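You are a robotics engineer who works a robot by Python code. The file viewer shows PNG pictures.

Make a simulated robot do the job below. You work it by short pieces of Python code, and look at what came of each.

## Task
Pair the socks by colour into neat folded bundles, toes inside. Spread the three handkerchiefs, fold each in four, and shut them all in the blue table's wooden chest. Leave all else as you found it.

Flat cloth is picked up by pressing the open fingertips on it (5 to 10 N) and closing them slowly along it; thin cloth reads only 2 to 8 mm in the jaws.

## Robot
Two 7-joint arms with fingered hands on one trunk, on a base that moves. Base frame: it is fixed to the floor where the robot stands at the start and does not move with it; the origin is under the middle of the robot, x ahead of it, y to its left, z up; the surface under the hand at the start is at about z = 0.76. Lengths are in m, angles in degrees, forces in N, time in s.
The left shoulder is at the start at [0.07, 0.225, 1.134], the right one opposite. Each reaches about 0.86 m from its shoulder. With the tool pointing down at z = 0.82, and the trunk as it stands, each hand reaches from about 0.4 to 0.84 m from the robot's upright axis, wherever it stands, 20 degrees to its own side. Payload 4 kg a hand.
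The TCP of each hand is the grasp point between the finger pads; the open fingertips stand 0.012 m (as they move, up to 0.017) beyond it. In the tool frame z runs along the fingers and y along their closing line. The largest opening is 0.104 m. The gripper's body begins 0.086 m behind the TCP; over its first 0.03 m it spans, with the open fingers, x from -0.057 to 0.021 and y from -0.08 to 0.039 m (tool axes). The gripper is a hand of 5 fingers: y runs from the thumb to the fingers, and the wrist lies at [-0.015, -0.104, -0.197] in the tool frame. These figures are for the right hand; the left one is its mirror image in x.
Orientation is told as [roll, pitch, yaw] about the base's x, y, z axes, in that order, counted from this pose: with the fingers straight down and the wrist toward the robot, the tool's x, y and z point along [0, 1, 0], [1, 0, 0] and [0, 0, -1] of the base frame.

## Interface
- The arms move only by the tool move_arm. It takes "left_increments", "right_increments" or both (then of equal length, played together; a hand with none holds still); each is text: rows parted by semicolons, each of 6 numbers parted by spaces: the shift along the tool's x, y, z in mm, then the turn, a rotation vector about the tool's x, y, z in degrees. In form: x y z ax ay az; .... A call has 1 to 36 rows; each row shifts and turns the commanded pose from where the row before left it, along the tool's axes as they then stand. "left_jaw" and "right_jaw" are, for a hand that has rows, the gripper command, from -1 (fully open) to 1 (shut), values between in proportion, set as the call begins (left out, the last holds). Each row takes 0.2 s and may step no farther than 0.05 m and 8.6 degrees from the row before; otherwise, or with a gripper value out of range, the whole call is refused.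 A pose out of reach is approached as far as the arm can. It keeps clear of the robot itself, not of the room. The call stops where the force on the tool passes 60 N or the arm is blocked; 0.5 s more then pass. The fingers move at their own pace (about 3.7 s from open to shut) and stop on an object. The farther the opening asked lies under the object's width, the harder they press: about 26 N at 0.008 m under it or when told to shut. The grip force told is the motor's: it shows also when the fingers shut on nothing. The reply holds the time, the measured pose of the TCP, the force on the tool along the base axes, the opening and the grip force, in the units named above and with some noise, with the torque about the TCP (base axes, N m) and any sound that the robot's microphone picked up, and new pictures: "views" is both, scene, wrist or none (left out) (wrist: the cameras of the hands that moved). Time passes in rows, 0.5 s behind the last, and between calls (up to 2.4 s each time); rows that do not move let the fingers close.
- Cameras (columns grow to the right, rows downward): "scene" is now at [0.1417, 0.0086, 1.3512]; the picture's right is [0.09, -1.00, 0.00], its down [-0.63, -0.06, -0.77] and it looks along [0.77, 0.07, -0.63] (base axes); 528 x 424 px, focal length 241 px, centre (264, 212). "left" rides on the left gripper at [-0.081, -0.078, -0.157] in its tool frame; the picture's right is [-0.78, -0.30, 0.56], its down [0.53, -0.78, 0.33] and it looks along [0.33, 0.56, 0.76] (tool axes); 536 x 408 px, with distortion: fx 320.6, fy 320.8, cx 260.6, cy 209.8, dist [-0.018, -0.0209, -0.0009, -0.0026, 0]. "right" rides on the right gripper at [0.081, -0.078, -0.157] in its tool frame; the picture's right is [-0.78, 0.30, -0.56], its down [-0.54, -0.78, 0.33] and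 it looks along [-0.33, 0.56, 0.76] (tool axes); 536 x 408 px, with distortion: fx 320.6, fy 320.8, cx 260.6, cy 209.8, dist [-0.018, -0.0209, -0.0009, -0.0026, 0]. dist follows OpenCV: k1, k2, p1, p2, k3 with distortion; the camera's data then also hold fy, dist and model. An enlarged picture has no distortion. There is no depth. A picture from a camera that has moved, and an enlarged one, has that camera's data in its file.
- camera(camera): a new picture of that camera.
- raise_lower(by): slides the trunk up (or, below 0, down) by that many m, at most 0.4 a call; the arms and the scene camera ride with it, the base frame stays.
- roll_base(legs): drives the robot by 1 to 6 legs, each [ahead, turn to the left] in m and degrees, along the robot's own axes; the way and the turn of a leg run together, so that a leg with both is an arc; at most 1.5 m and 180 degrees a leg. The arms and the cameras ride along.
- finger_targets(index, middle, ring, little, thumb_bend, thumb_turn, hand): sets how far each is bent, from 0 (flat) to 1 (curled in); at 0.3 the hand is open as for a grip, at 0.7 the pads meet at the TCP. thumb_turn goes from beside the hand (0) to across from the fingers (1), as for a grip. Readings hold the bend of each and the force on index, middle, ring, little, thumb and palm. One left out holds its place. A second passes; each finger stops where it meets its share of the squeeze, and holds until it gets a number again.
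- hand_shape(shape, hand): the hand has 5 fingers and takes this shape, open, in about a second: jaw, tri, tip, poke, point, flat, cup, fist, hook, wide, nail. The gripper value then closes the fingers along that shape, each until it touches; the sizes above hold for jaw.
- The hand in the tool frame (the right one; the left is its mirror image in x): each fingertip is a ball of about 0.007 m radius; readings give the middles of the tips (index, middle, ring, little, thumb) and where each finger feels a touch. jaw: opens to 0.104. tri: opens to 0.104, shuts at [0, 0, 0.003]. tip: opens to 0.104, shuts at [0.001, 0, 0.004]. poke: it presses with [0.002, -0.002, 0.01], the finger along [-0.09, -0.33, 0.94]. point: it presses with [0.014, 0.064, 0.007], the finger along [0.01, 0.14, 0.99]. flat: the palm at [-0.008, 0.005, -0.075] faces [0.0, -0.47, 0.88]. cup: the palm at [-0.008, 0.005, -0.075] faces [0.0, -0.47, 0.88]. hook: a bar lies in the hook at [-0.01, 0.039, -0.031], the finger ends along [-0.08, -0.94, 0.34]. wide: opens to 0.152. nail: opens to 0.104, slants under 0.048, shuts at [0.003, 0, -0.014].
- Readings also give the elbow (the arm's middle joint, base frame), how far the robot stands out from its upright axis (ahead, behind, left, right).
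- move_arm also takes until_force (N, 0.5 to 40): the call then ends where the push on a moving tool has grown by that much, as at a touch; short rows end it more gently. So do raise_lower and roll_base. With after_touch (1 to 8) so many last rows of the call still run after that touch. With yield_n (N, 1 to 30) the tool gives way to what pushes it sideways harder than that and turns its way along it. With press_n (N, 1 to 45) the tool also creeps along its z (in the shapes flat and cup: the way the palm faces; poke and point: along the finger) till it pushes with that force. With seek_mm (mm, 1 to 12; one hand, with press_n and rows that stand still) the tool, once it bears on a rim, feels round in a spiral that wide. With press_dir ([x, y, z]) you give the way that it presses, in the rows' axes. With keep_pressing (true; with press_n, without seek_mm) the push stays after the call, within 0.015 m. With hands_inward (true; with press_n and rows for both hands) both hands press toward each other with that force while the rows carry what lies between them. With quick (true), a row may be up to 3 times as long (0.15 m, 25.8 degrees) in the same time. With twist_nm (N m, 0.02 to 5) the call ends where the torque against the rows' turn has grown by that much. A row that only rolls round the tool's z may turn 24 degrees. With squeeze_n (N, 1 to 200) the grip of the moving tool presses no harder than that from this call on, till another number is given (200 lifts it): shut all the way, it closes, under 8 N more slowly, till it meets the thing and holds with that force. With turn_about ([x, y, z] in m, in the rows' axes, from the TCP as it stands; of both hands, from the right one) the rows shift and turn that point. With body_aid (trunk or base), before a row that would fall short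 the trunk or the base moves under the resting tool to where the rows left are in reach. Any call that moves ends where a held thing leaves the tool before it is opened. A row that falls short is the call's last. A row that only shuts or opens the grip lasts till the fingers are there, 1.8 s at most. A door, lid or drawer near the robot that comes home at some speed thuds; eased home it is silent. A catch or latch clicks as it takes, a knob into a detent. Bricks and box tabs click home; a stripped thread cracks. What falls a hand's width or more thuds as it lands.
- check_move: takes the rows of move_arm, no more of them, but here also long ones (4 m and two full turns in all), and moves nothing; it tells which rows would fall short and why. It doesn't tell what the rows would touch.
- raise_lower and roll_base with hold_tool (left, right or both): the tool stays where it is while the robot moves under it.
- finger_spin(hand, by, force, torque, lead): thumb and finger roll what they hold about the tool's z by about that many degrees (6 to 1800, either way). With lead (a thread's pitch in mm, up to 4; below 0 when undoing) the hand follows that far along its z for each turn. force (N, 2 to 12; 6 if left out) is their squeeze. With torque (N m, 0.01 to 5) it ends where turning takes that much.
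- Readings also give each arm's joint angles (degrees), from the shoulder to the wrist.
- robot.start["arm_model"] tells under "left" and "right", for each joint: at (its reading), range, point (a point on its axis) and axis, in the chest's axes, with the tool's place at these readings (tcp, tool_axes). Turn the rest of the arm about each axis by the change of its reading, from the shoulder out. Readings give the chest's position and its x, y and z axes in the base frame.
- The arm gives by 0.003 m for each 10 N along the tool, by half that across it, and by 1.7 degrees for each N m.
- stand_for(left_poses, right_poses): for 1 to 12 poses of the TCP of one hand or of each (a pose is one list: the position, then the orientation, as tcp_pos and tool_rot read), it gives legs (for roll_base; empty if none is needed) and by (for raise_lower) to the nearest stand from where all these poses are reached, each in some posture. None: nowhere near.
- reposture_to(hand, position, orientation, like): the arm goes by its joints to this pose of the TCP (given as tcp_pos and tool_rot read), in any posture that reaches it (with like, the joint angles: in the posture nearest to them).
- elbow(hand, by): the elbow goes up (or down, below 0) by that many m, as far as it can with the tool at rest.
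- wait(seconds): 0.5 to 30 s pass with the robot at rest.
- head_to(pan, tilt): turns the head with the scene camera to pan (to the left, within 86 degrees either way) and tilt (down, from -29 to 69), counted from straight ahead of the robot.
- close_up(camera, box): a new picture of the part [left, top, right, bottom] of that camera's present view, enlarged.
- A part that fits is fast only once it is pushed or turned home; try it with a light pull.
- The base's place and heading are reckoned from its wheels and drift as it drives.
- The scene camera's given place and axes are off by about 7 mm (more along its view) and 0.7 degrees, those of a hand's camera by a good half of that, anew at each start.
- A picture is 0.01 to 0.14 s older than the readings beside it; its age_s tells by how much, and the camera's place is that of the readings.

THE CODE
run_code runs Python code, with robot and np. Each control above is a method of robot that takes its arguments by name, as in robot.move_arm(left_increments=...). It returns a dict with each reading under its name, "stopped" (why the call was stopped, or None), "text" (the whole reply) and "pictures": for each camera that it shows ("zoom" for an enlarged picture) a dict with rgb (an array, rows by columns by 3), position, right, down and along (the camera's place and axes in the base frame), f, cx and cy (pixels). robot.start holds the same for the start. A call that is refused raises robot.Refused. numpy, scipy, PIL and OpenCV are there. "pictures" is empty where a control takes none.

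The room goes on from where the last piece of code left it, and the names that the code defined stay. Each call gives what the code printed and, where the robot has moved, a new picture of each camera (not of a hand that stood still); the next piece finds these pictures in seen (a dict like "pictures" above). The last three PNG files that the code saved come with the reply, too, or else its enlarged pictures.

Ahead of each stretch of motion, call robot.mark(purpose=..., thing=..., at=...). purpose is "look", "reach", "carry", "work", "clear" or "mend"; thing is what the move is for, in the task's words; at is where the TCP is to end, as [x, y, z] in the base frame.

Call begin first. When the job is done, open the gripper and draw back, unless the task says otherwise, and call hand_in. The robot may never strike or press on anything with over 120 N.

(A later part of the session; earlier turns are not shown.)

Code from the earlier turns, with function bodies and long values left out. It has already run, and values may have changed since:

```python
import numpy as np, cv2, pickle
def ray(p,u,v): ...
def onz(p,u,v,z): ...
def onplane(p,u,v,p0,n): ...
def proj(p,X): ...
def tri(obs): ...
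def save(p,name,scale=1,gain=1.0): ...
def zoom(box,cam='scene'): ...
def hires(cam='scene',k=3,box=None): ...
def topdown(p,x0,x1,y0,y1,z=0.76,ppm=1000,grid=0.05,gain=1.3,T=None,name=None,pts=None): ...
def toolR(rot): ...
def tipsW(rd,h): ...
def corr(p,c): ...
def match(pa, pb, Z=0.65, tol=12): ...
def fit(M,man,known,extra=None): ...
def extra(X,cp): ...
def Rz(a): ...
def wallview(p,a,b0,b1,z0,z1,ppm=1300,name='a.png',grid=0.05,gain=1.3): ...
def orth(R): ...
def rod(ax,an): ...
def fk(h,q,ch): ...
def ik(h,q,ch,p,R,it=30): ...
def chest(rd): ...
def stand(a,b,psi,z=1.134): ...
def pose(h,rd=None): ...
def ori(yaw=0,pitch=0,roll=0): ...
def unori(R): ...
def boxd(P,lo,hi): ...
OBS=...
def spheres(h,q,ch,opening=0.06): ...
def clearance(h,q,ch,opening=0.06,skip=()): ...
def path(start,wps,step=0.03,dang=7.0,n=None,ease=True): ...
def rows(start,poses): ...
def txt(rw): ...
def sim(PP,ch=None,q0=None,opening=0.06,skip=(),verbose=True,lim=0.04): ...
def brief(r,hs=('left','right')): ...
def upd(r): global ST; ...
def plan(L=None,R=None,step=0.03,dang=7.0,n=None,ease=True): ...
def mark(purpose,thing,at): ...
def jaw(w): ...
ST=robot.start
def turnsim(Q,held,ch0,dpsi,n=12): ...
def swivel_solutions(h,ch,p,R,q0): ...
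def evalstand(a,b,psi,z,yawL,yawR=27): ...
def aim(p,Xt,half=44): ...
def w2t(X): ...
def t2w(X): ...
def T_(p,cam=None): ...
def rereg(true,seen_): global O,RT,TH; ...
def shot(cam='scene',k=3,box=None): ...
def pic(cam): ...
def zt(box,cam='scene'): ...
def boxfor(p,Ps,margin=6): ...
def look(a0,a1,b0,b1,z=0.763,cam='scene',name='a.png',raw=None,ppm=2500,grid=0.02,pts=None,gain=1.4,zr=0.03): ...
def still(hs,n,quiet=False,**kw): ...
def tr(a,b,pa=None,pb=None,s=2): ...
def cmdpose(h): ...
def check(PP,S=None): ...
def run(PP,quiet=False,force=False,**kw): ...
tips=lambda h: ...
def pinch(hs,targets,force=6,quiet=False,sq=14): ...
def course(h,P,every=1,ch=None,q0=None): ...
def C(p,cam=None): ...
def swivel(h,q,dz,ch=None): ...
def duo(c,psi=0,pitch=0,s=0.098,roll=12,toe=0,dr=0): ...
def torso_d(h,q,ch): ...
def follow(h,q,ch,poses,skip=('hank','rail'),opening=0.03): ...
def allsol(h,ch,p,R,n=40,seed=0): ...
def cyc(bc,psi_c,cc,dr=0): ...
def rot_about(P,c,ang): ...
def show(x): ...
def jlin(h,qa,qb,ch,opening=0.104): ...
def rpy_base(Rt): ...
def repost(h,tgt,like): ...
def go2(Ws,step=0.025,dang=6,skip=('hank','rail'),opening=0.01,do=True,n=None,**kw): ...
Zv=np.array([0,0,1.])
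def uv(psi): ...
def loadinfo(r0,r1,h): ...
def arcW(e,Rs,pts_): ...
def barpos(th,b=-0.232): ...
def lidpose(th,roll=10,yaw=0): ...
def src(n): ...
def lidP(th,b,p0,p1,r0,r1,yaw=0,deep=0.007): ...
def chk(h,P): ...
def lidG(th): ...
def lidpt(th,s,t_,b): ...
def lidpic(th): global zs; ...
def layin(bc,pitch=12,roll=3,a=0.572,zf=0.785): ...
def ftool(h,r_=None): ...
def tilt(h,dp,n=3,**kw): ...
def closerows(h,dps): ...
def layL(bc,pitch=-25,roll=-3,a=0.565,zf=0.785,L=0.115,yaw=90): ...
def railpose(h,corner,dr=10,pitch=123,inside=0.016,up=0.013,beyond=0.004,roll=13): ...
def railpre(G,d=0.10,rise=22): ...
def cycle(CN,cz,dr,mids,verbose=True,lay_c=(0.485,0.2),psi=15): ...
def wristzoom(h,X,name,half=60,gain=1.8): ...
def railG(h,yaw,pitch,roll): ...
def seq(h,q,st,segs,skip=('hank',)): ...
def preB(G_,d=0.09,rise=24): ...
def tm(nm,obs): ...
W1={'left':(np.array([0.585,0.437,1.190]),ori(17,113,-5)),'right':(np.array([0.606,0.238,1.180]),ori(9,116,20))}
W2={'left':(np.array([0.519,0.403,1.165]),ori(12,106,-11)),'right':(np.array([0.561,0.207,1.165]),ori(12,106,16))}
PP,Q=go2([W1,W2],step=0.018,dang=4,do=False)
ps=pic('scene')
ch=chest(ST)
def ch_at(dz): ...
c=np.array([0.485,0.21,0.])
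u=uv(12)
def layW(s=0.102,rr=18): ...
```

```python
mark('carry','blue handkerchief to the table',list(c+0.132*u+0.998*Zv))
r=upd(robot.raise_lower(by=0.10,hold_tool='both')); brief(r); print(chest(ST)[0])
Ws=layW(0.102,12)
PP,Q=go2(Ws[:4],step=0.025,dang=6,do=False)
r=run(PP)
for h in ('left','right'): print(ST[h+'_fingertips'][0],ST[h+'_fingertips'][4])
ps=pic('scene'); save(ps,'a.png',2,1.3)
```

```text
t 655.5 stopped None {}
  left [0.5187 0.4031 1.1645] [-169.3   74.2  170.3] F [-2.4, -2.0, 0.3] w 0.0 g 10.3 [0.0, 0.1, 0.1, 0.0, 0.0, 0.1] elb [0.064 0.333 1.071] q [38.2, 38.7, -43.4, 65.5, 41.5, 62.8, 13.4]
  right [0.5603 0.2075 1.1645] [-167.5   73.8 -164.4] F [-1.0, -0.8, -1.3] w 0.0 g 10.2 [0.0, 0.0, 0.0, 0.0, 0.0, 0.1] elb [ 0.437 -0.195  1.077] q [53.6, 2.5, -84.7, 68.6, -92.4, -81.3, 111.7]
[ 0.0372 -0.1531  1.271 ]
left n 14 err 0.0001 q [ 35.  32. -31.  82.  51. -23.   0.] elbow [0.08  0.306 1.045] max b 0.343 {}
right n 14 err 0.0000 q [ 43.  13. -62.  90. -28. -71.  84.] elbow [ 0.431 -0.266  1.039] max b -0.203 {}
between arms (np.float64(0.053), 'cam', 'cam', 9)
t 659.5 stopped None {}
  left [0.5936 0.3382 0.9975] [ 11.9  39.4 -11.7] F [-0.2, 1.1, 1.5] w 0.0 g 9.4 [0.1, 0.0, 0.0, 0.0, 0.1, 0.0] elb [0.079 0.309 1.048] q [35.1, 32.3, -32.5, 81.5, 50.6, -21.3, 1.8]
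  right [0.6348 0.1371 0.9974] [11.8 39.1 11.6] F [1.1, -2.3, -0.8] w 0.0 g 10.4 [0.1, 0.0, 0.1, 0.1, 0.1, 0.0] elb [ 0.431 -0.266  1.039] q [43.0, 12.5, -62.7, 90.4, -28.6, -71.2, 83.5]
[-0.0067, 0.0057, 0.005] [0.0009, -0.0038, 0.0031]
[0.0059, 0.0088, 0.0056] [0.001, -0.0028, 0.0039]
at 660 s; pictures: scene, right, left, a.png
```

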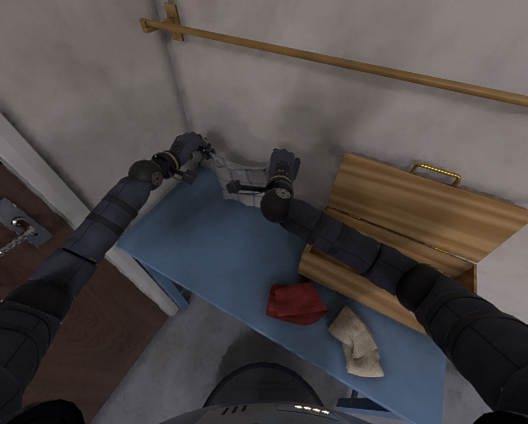

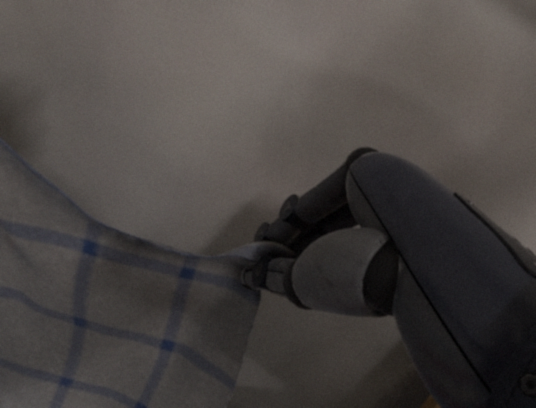

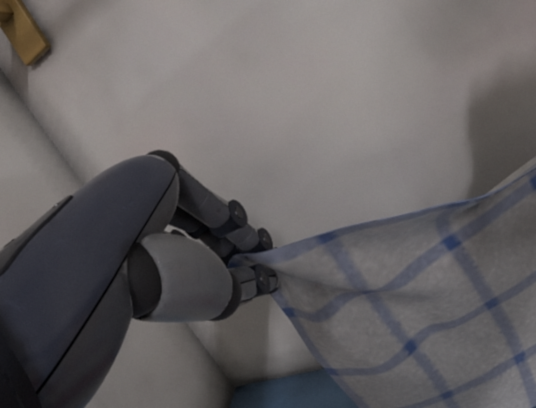

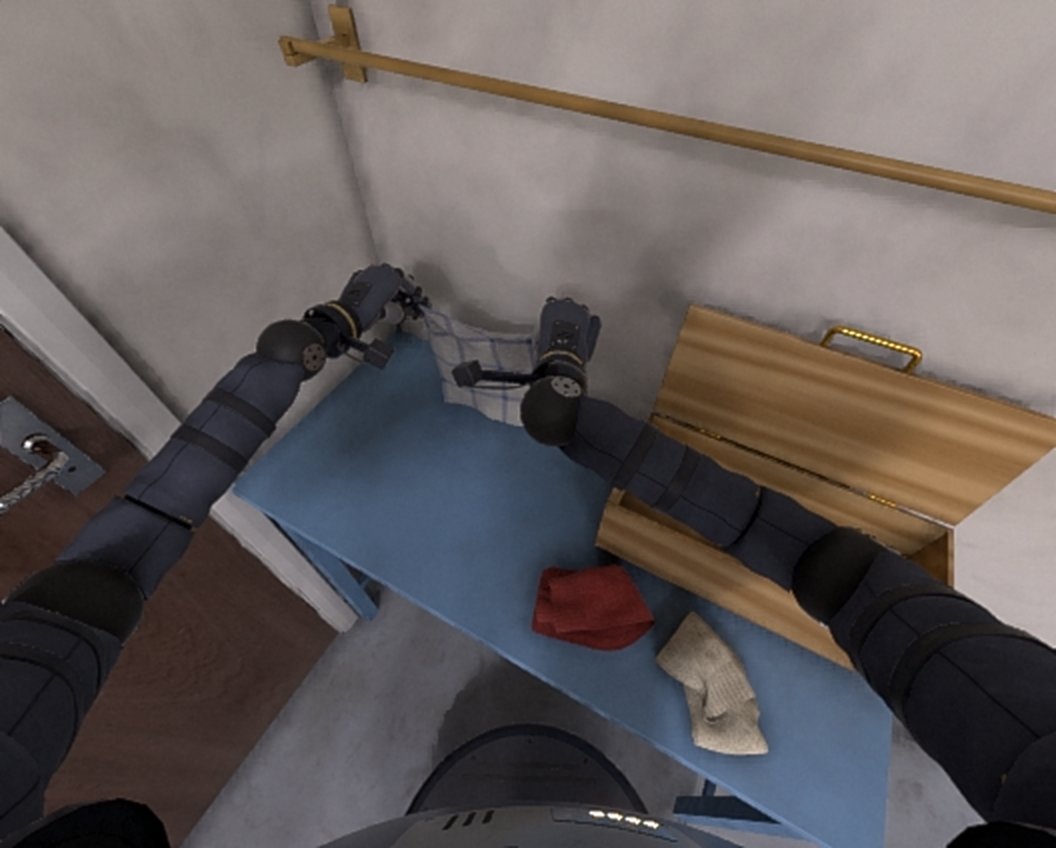

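```python
zs=look(0.55,0.68,0.08,0.40,z=0.76,name=None,raw='a.png',zr=0.27)
pl=pic('left'); save(pl,'b.png',2,2.0)
pr=pic('right'); save(pr,'c.png',2,2.2)
```

```text
at 662 s; pictures: a.png, b.png, c.png
```

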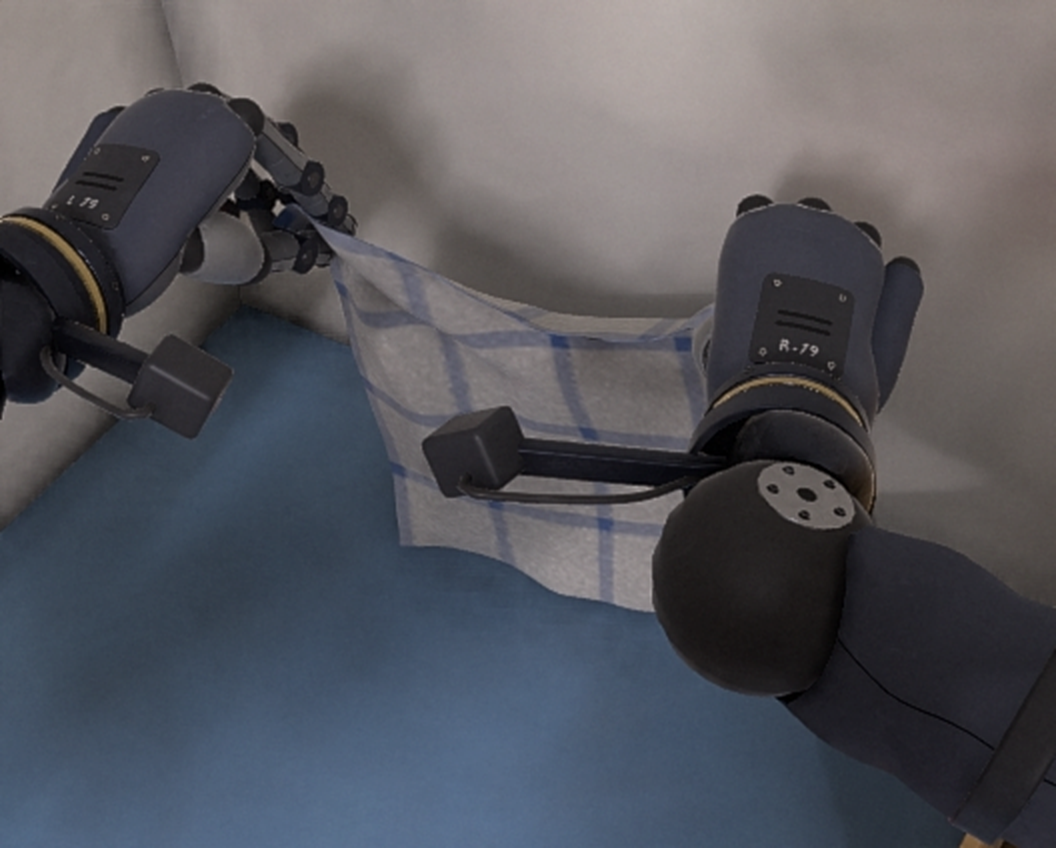

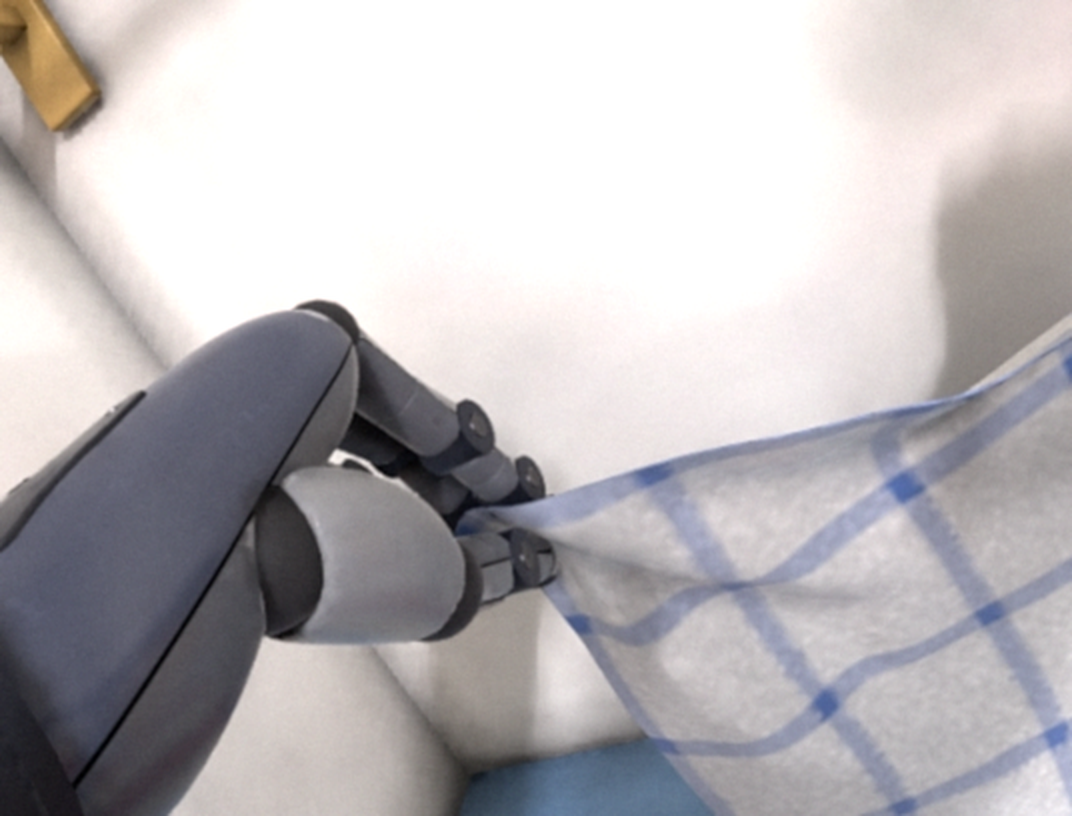

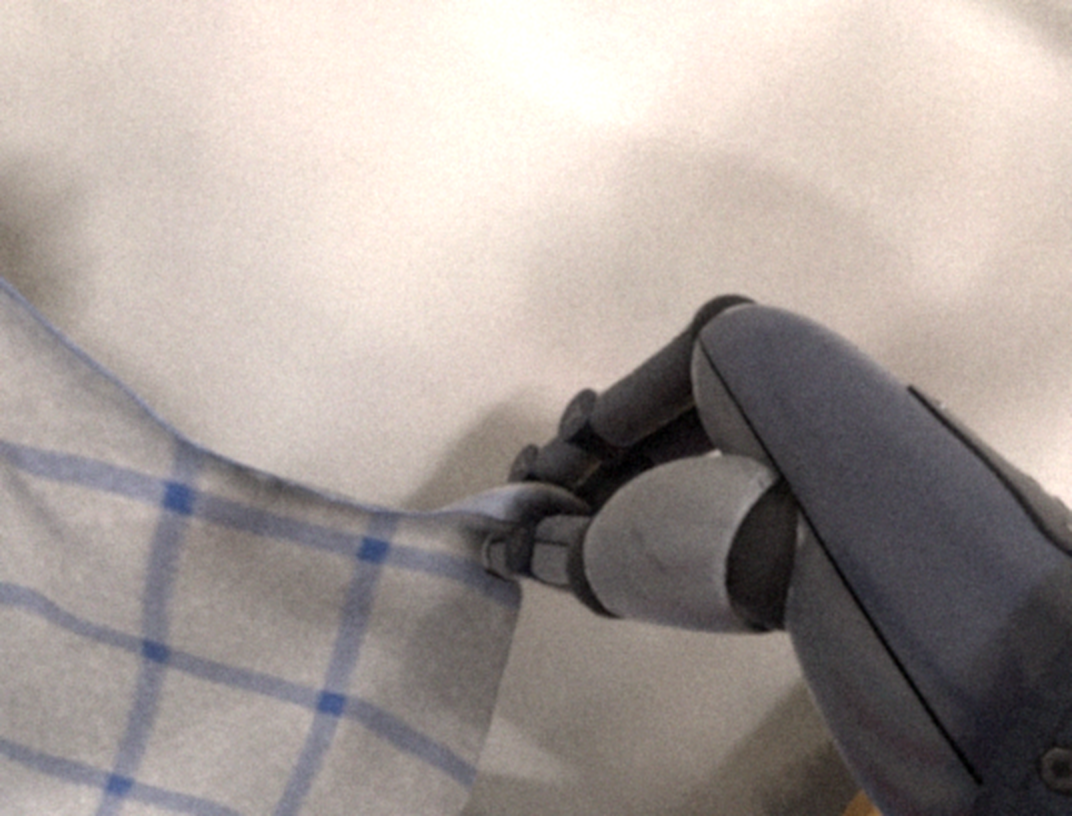

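```python
m1=tm('mid 1/4',[(zs,(560,342)),(pl,(904,487)),(pr,(179,497))])
m2=tm('mid 1/2',[(zs,(589,433)),(pl,(989,613)),(pr,(155,653))])
m3=tm('mid 3/4',[(zs,(606,525)),(pl,(1057,735)),(pr,(120,785))])
r1=tm('right 1/4',[(zs,(683,344)),(pr,(374,549))])
l2=tm('left 1/2',[(zs,(476,428)),(pl,(826,704))])
e1=tm('edge 1/4',[(zs,(341,287)),(pl,(579,624))])
print(np.linalg.norm(m1-m2),np.linalg.norm(m2-m3),np.linalg.norm(m1-r1))
for nm,(uu,vv) in dict(BL=(401,546),BM=(605,598),BR=(650,611)).items(): print(nm,onplane(zs,uu/2,vv/2,m3,u).round(4),onz(zs,uu/2,vv/2,0.764).round(4))
```

```text
mid 1/4 [0.63   0.2349 0.95  ] [0.0005 0.0005 0.0009]
mid 1/2 [0.6328 0.2231 0.8898] [0.0022 0.0003 0.0025]
mid 3/4 [0.6293 0.2138 0.8287] [0.0021 0.0006 0.002 ]
right 1/4 [0.6431 0.1754 0.963 ] [0.0016 0.0016]
left 1/2 [0.6212 0.2844 0.8782] [0.0009 0.0009]
edge 1/4 [0.6097 0.3464 0.9526] [0.0007 0.0007]
0.06139841258548491 0.0619079314038902 0.06231024389970483
BL [0.6035 0.3353 0.7731] [0.6095 0.3408 0.764 ]
BM [0.6289 0.2159 0.7696] [0.6327 0.2183 0.764 ]
BR [0.6344 0.1902 0.7674] [0.6367 0.1916 0.764 ]
at 662 s; pictures: none, as the robot has not moved
```

```python
def DD(du,z,p,o_u,o_z,s=0.1055,roll=12):
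    d=duo(c+du*u+z*Zv,12,p,s,roll); d['right']=(d['right'][0]+o_u*u+o_z*Zv,d['right'][1]); return d
Ws=[DD(0.112,0.990,39,0.004,-0.024,0.104),DD(0.080,0.968,38,0.008,-0.027),DD(-0.015,0.88,35,0.019,-0.02),DD(-0.085,0.808,33,0.027,-0.006),DD(-0.108,0.786,32,0.028,0.0)]
PP,Q=go2(Ws,step=0.018,dang=5,do=False)
print([round(float(np.linalg.norm(a[0]-b[0])),3) for a,b in zip(PP['left'],PP['right'])])
mark('work','spread the blue handkerchief',list(c-0.108*u+0.786*Zv))
r=run(PP)
zs=look(0.32,0.68,0.04,0.40,z=0.764,name='b.png',raw='a.png',zr=0.03)
pr=pic('right'); save(pr,'c.png',2,2.0)
```

```text
left n 19 err 0.0001 q [ -5.  47. -32.  93.  47.   5.   4.] elbow [-0.112  0.288  1.039] max b 0.310 {'table': (0.024, 'thumb', 18)}
right n 19 err 0.0001 q [ 18.   9. -78.  85. -52. -77. 106.] elbow [ 0.31  -0.302  0.959] max b -0.267 {'table': (0.024, 'thumb', 18)}
between arms (np.float64(0.055), 'cam', 'cam', 0)
[0.206, 0.209, 0.211, 0.212, 0.213, 0.214, 0.214, 0.214, 0.213, 0.213, 0.213, 0.213, 0.213, 0.213, 0.213, 0.213, 0.213, 0.213, 0.213]
t 666.7 stopped None {}
  left [0.3567 0.2906 0.7863] [ 11.9  32.  -12. ] F [-0.4, -0.2, 0.2] w 0.0 g 10.1 [0.1, 0.0, 0.1, 0.0, 0.0, 0.0] elb [-0.113  0.288  1.039] q [-4.8, 47.5, -32.3, 92.8, 46.4, 5.4, 4.3]
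  right [0.4273 0.09   0.787 ] [12.  31.7 12.1] F [1.8, -1.3, -0.1] w 0.0 g 9.6 [0.0, 0.0, 0.1, 0.1, 0.0, 0.0] elb [ 0.307 -0.304  0.958] q [17.2, 8.9, -77.4, 86.0, -52.1, -76.7, 105.1]
at 667 s; pictures: scene, right, left, b.png, a.png, c.png
```

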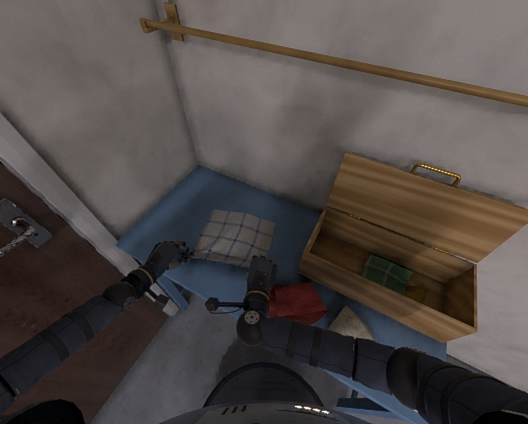

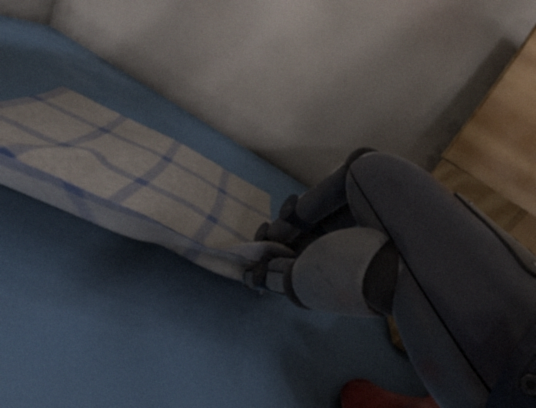

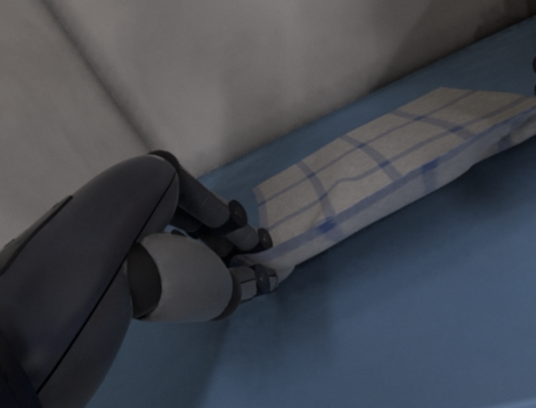

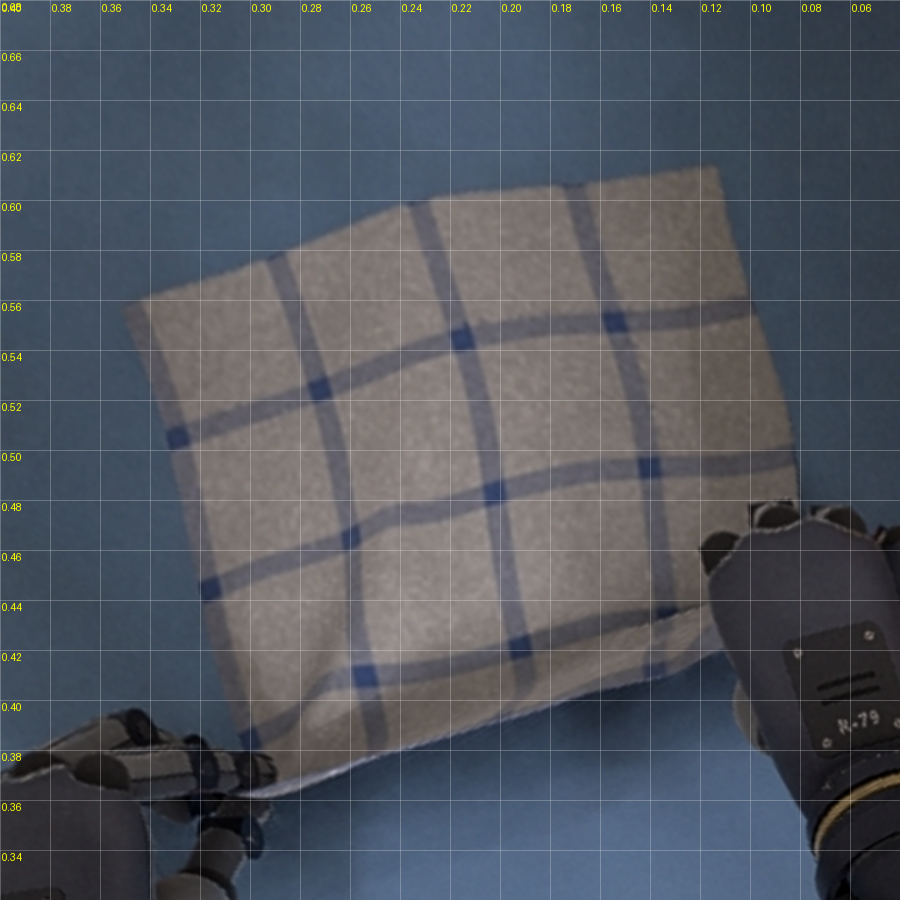

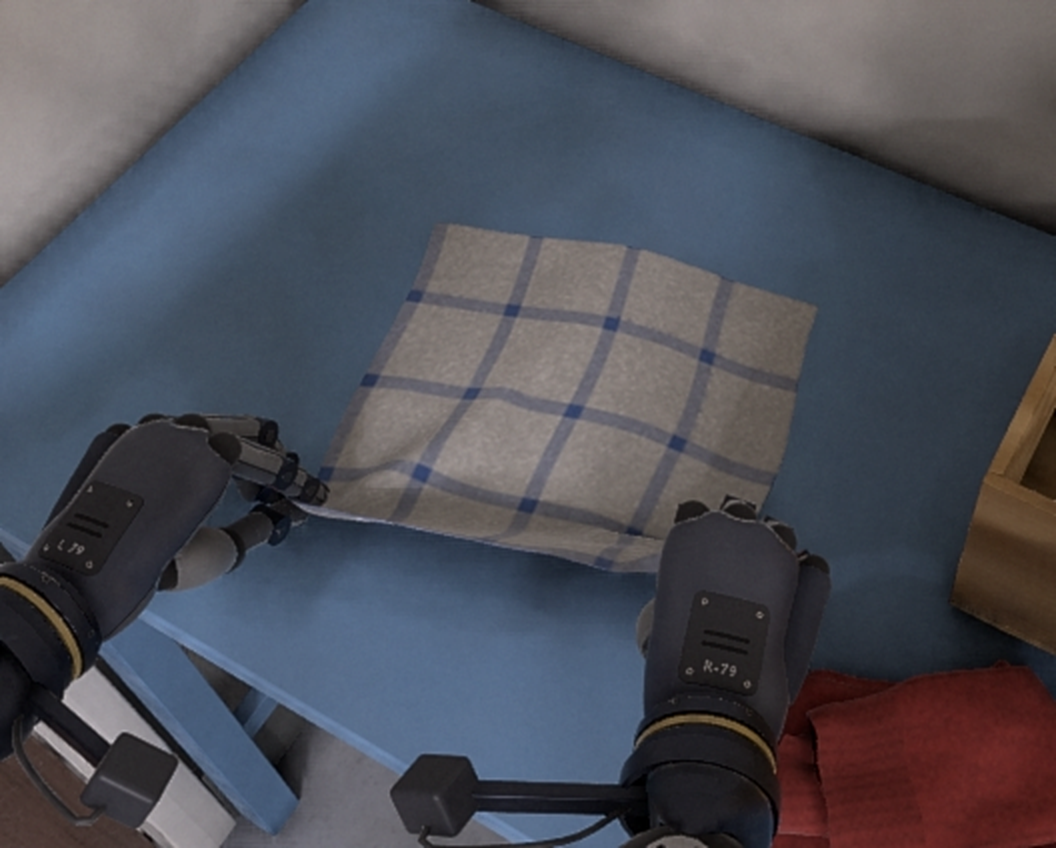

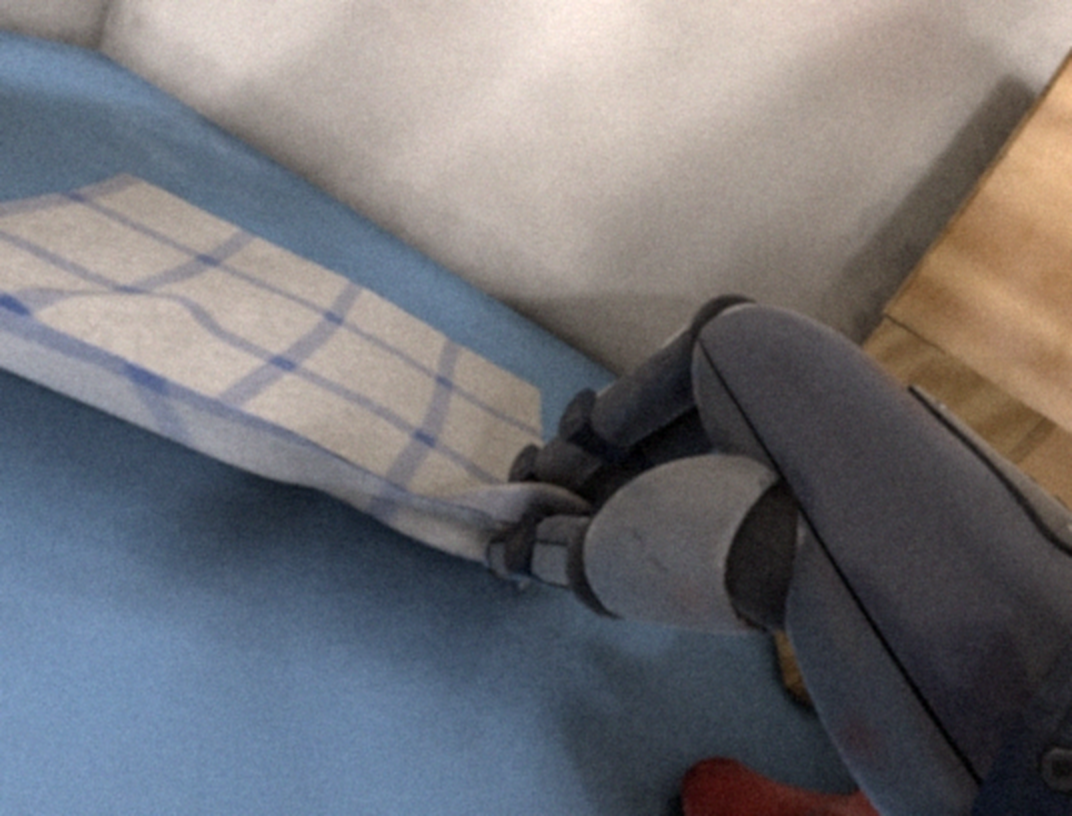

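```python
pL,_=cmdpose('left'); pR,_=cmdpose('right')
WL=[(pL-0.004*u,ori(12,31,-12)),(pL-0.02*u-0.002*Zv,ori(12,24,-10)),(pL-0.042*u-0.002*Zv,ori(12,20,-8))]
WR=[(pR-0.004*u,ori(12,31,12)),(pR+np.array([-0.028,-0.002,-0.002]),ori(12,24,10)),(pR+np.array([-0.062,-0.002,-0.003]),ori(12,19,8))]
PP=plan(L=WL,R=WR,step=0.008,dang=3)
for h in PP: PP[h]=[cmdpose(h)]*2+list(PP[h])
tipsO={'right':np.array([[0.006,0.019,0.004],[-0.011,0.019,0.004],[-0.028,0.019,0],[-0.043,0.021,-0.012],[0.001,-0.02,0.003]])}
tipsO['left']=tipsO['right']*np.array([-1,1,1])
for h in PP:
    for i in (0,len(PP[h])//2,-1):
        p_,R_=PP[h][i]; print(h,i,np.round((p_+tipsO[h]@R_.T)[:,2]-0.769,4),np.round((p_+tipsO[h]@R_.T)[3,:2],3))
print(np.round(onz(zs,820/2,680/2,0.785),3),np.round(onz(zs,790/2,740/2,0.785),3))
Q=sim(PP,opening=0.024); print(len(PP['left']))
```

```text
left 0 [0.0255 0.0225 0.0229 0.0312 0.0048] [0.364 0.338]
left 5 [0.0213 0.0185 0.0193 0.0284 0.0049] [0.348 0.334]
left -1 [0.0193 0.0171 0.0186 0.0285 0.0062] [0.324 0.329]
right 0 [0.026  0.0229 0.0232 0.0316 0.0054] [0.453 0.05 ]
right 5 [0.0214 0.0187 0.0196 0.0288 0.0056] [0.427 0.048]
right -1 [0.0185 0.0162 0.0177 0.0277 0.006 ] [0.392 0.048]
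[0.402 0.007 0.785] [0.37  0.007 0.785]
left n 11 err 0.0001 q [-16.  41. -15. 104.  39. -18.   4.] elbow [-0.147  0.247  1.024] max b 0.288 {'table': (0.023, 'thumb', 1)}
right n 11 err 0.0002 q [ 13.   5. -76.  91. -42. -84.  95.] elbow [ 0.278 -0.291  0.951] max b -0.291 {'table': (0.024, 'thumb', 1)}
between arms (np.float64(0.026), 'cam', 'cam', 10)
11
at 667 s; pictures: scene
```

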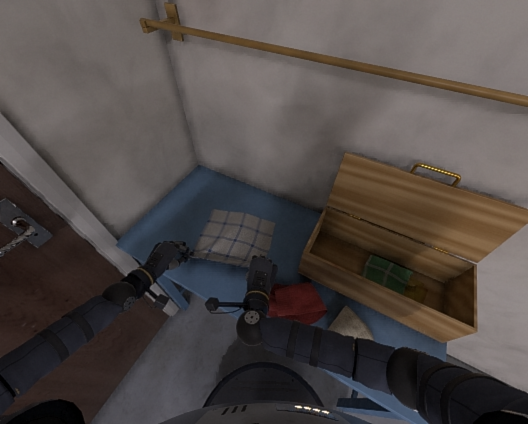

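```python
WL=[(pL-0.004*u,ori(12,31,-12)),(pL-0.02*u-0.002*Zv,ori(12,26,-12)),(pL-0.042*u-0.003*Zv,ori(12,23,-12))]
WR=[(pR-0.004*u,ori(12,31,12)),(pR+np.array([-0.028,-0.003,-0.002]),ori(12,26,12)),(pR+np.array([-0.060,-0.005,-0.003]),ori(12,23,12))]
PP=plan(L=WL,R=WR,step=0.008,dang=3)
for h in PP: PP[h]=[cmdpose(h)]*2+list(PP[h])
upL=path(PP['left'][-1],[(PP['left'][-1][0]-0.004*u+0.02*Zv,ori(12,22,-12)),(PP['left'][-1][0]+0.02*u+0.07*Zv,ori(11,16,-11))],n=5)
upR=path(PP['right'][-1],[(PP['right'][-1][0]-0.004*u+0.02*Zv,ori(12,22,12)),(PP['right'][-1][0]+0.012*u+0.07*Zv,ori(13,16,11))],n=5)
PP['left']+=list(upL); PP['right']+=list(upR)
Q=sim(PP,opening=0.024)
ch=chest(ST)
for h in PP: print(h,show(follow(h,np.radians(ST[h+'_joint angles']),ch,PP[h],opening=0.024)))
mark('clear','blue handkerchief, spread',list((PP['left'][-1][0]+PP['right'][-1][0])/2))
r=run(PP,left_jaw=jaw(0.024),right_jaw=jaw(0.024))
zs=look(0.30,0.66,0.04,0.40,z=0.764,name='b.png',raw='a.png',zr=0.03)
pr=pic('right'); save(pr,'c.png',2,2.0)
```

```text
left n 16 err 0.0002 q [-10.  49. -15. 112.  44. -31.  11.] elbow [-0.132  0.288  1.049] max b 0.288 {'table': (0.023, 'thumb', 1)}
right n 16 err 0.0002 q [ 16.   7. -71. 106. -34. -88.  85.] elbow [ 0.299 -0.299  0.956] max b -0.299 {'table': (0.024, 'thumb', 1)}
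between arms (np.float64(0.052), 'cam', 'cam', 15)
left ({'err': 0.0002, 'margin': 32, 'jm': (4, 15), 'cl': (0.12, 'handle', 'fore', 15), 'torso': 0.172}, array([-10.,  49., -15., 112.,  44., -31.,  11.]))
right ({'err': 0.0002, 'margin': 27, 'jm': (6, 15), 'cl': (0.064, 'cfront', 'fing', 0), 'torso': 0.036}, array([ 16.,   7., -71., 106., -34., -88.,  85.]))
t 671.2 stopped None {}
  left [0.335  0.2869 0.8541] [ 11.   15.8 -11.2] F [-1.1, 0.0, -2.4] w 0.0239 g 0.2 [0.0, 0.0, 0.0, 0.0, 0.1, 0.0] elb [-0.132  0.287  1.049] q [-10.1, 48.4, -13.9, 111.9, 45.2, -31.6, 9.9]
  right [0.3791 0.0871 0.855 ] [13.1 15.9 10.9] F [0.0, -3.3, -0.5] w 0.0266 g 0.1 [0.1, 0.0, 0.1, 0.1, 0.1, 0.0] elb [ 0.302 -0.299  0.957] q [16.4, 7.6, -71.6, 106.0, -33.8, -88.8, 85.4]
at 671 s; pictures: scene, right, left, b.png, a.png, c.png
```

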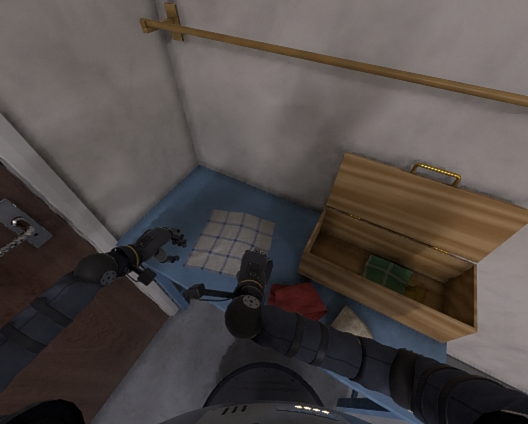

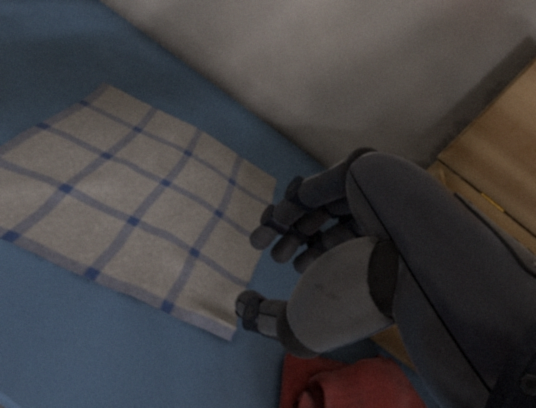

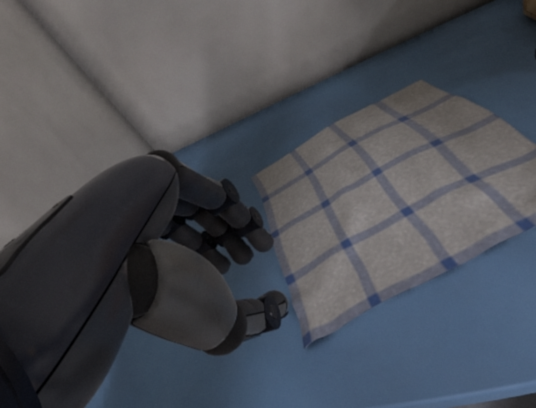

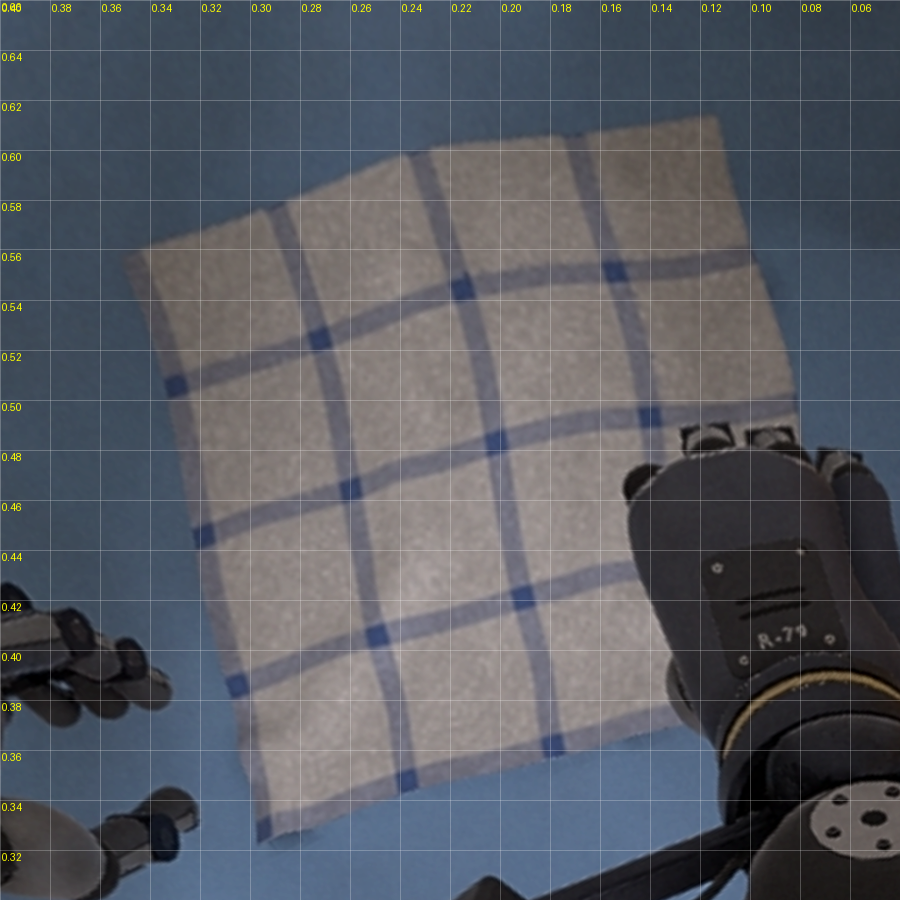

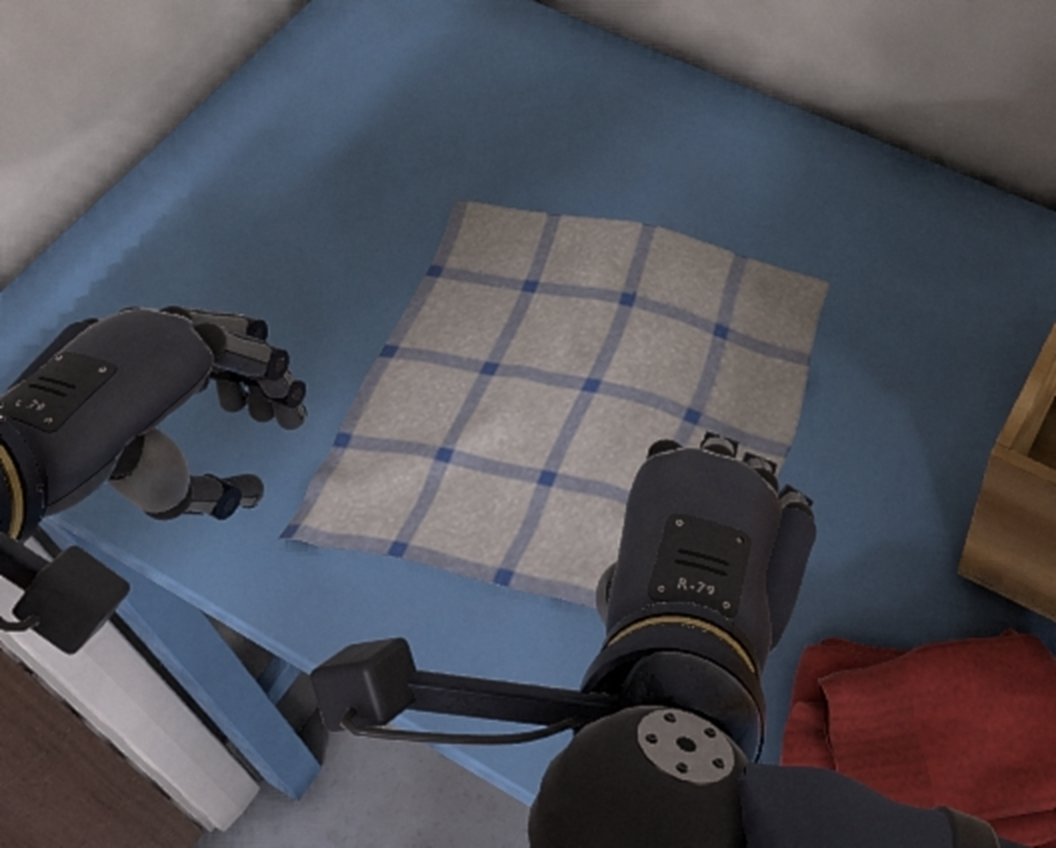

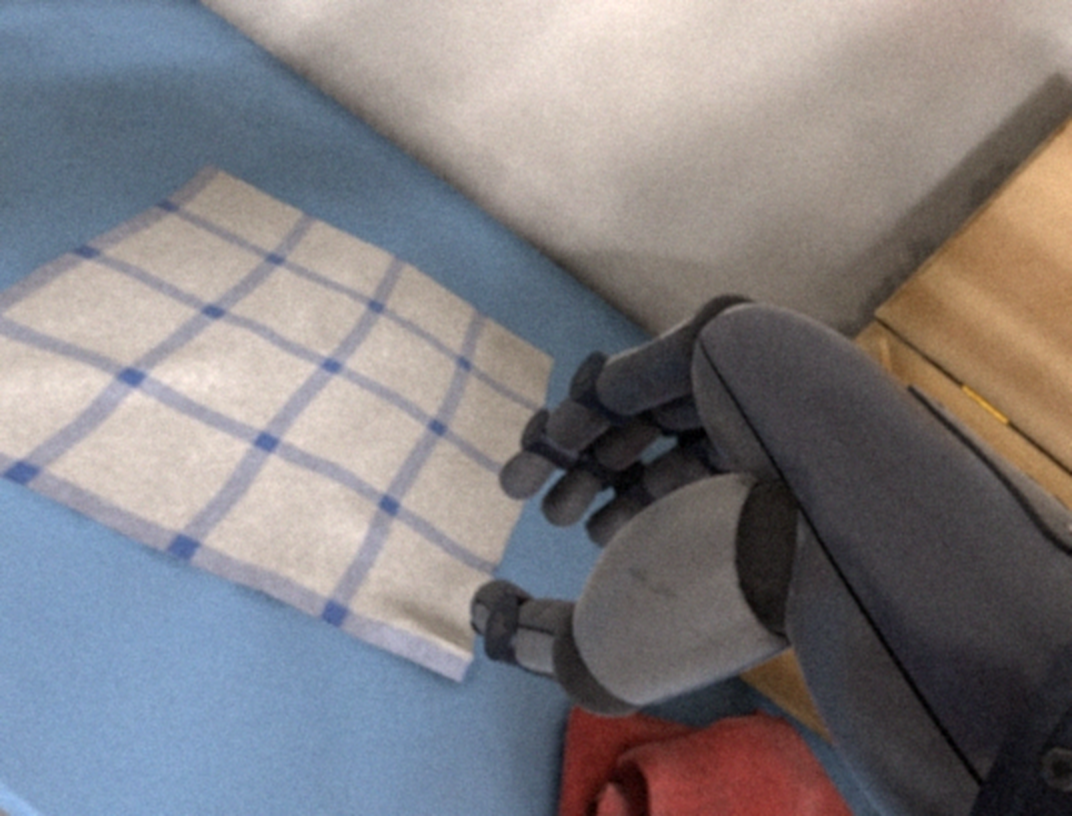

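```python
import linecache
ks=sorted([k for k in linecache.cache if str(k).startswith('code')],key=lambda s:int(s[4:]))
print(ks[0],ks[-1],len(ks))
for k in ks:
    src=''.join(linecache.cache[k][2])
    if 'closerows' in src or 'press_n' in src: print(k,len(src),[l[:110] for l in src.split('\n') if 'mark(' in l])
```

```text
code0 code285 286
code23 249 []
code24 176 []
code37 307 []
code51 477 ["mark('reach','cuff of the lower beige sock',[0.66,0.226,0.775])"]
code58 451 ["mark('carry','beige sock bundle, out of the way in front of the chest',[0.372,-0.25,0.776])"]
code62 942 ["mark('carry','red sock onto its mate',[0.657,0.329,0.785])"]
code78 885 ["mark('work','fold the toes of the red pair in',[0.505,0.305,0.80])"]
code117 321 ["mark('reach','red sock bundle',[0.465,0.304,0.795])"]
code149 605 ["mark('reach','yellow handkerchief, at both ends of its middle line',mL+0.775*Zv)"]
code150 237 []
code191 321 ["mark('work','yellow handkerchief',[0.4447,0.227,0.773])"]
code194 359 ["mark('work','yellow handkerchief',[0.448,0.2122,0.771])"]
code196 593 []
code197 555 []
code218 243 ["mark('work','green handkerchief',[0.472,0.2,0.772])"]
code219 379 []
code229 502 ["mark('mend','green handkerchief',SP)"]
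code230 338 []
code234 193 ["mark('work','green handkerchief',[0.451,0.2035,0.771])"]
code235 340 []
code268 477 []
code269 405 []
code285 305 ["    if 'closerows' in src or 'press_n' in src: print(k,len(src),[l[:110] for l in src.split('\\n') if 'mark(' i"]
at 671 s; pictures: none, as the robot has not moved
```

```python
zL=pic('left'); zR=pic('right')
topdown(zL,0.30,0.62,0.16,0.38,z=0.763,name='a.png',ppm=3000,grid=0.02,gain=1.5)
topdown(zR,0.34,0.64,0.03,0.25,z=0.763,name='b.png',ppm=3000,grid=0.02,gain=1.5)
```

```text
at 671 s; pictures: a.png, b.png
```

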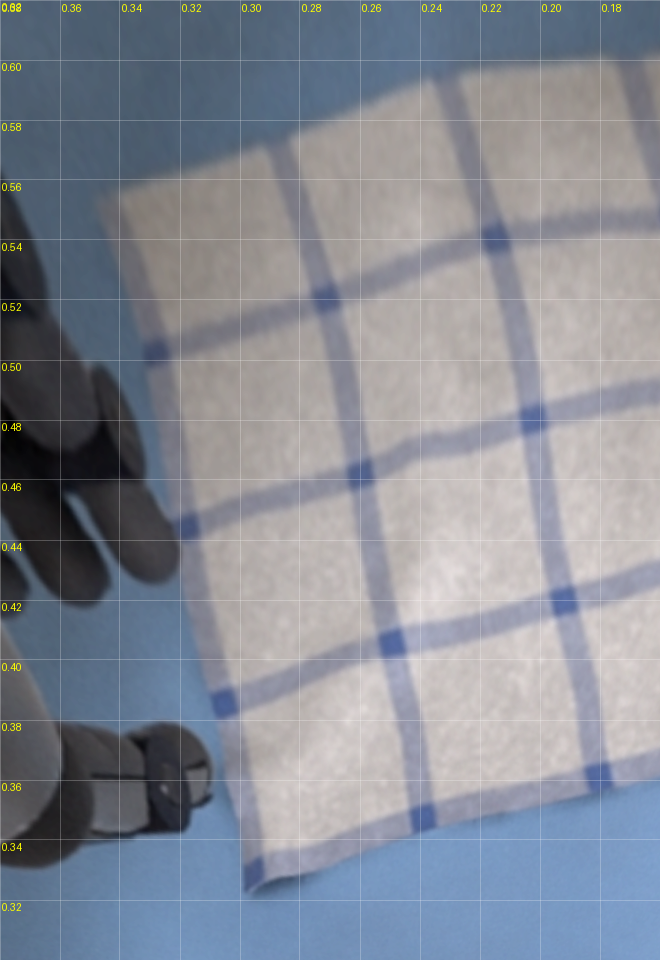

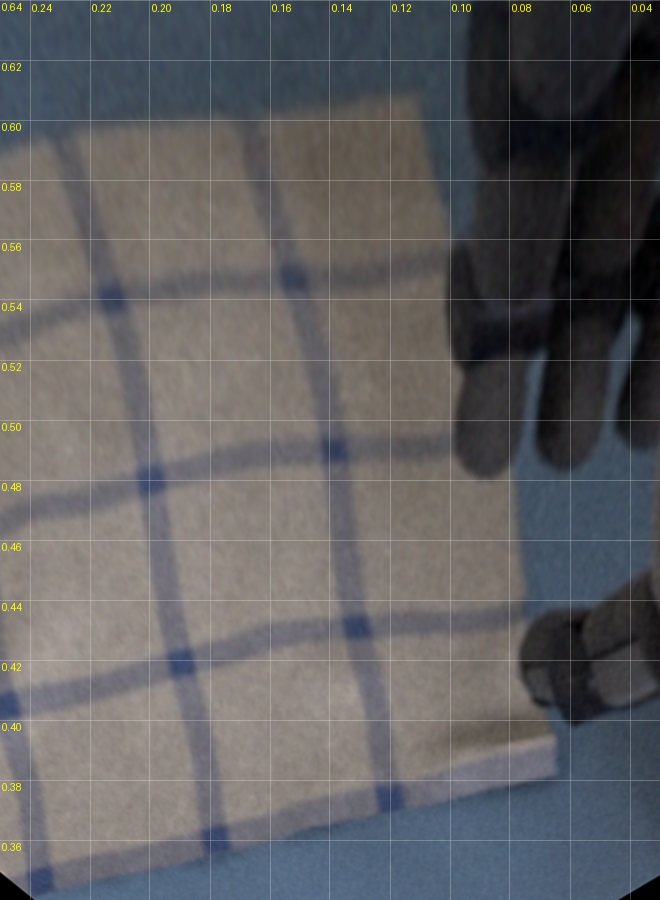

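```python
psi=12; u_=uv(psi)
RG={'left':(np.array([0.4462,0.2975,0.777]),ori(psi-3,0.8,-3.5)),'right':(np.array([0.4875,0.1035,0.776]),ori(psi+3,0.7,3.5))}
W={h:[(RG[h][0]-0.03*u_+0.045*Zv,ori(psi+(-3 if h=='left' else 3),6,-6 if h=='left' else 6)),(RG[h][0]+0.012*Zv,RG[h][1]),RG[h]] for h in RG}
PP=plan(L=W['left'],R=W['right'],step=0.016,dang=5)
sim(PP,opening=0.044)
mark('reach','blue handkerchief, at both ends of its middle line',(RG['left'][0]+RG['right'][0])/2)
r=run(PP,left_jaw=jaw(0.044),right_jaw=jaw(0.044),quiet=True)
for h in RG: ftool(h)
zL=pic('left'); zR=pic('right')
topdown(zL,0.385,0.515,0.22,0.35,z=0.763,name='a.png',ppm=5000,grid=0.01,gain=1.5,pts=tips('left')+[pose('left')[0]])
topdown(zR,0.425,0.555,0.05,0.18,z=0.763,name='b.png',ppm=5000,grid=0.01,gain=1.5,pts=tips('right')+[pose('right')[0]])
```

```text
left n 11 err 0.0001 q [ 20.  30. -31.  83.  36. -49.   5.] elbow [0.029 0.27  1.003] max b 0.287 {'table': (0.034, 'thumb', 10)}
right n 11 err 0.0001 q [ 27.   5. -60.  81.  -9. -76.  74.] elbow [ 0.35  -0.258  0.982] max b -0.258 {'table': (0.034, 'thumb', 10)}
between arms (np.float64(0.005), 'cam', 'cam', 9)
left [0.4461 0.2981 0.777 ] [ 9.2  1.  -3.4] Ft [ 0.7  0.1 -1. ] Mt [ 0.1  -0.06  0.11] tip z [ 4.3  2.6  5.4 17.3  3.8]
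right [0.4871 0.1034 0.7765] [15.1  1.   3.5] Ft [-1.  -0.4 -2.8] Mt [ 0.05  0.16 -0.  ] tip z [ 4.   2.3  5.2 16.6  3.1]
at 674 s; pictures: scene, right, left, a.png, b.png
```

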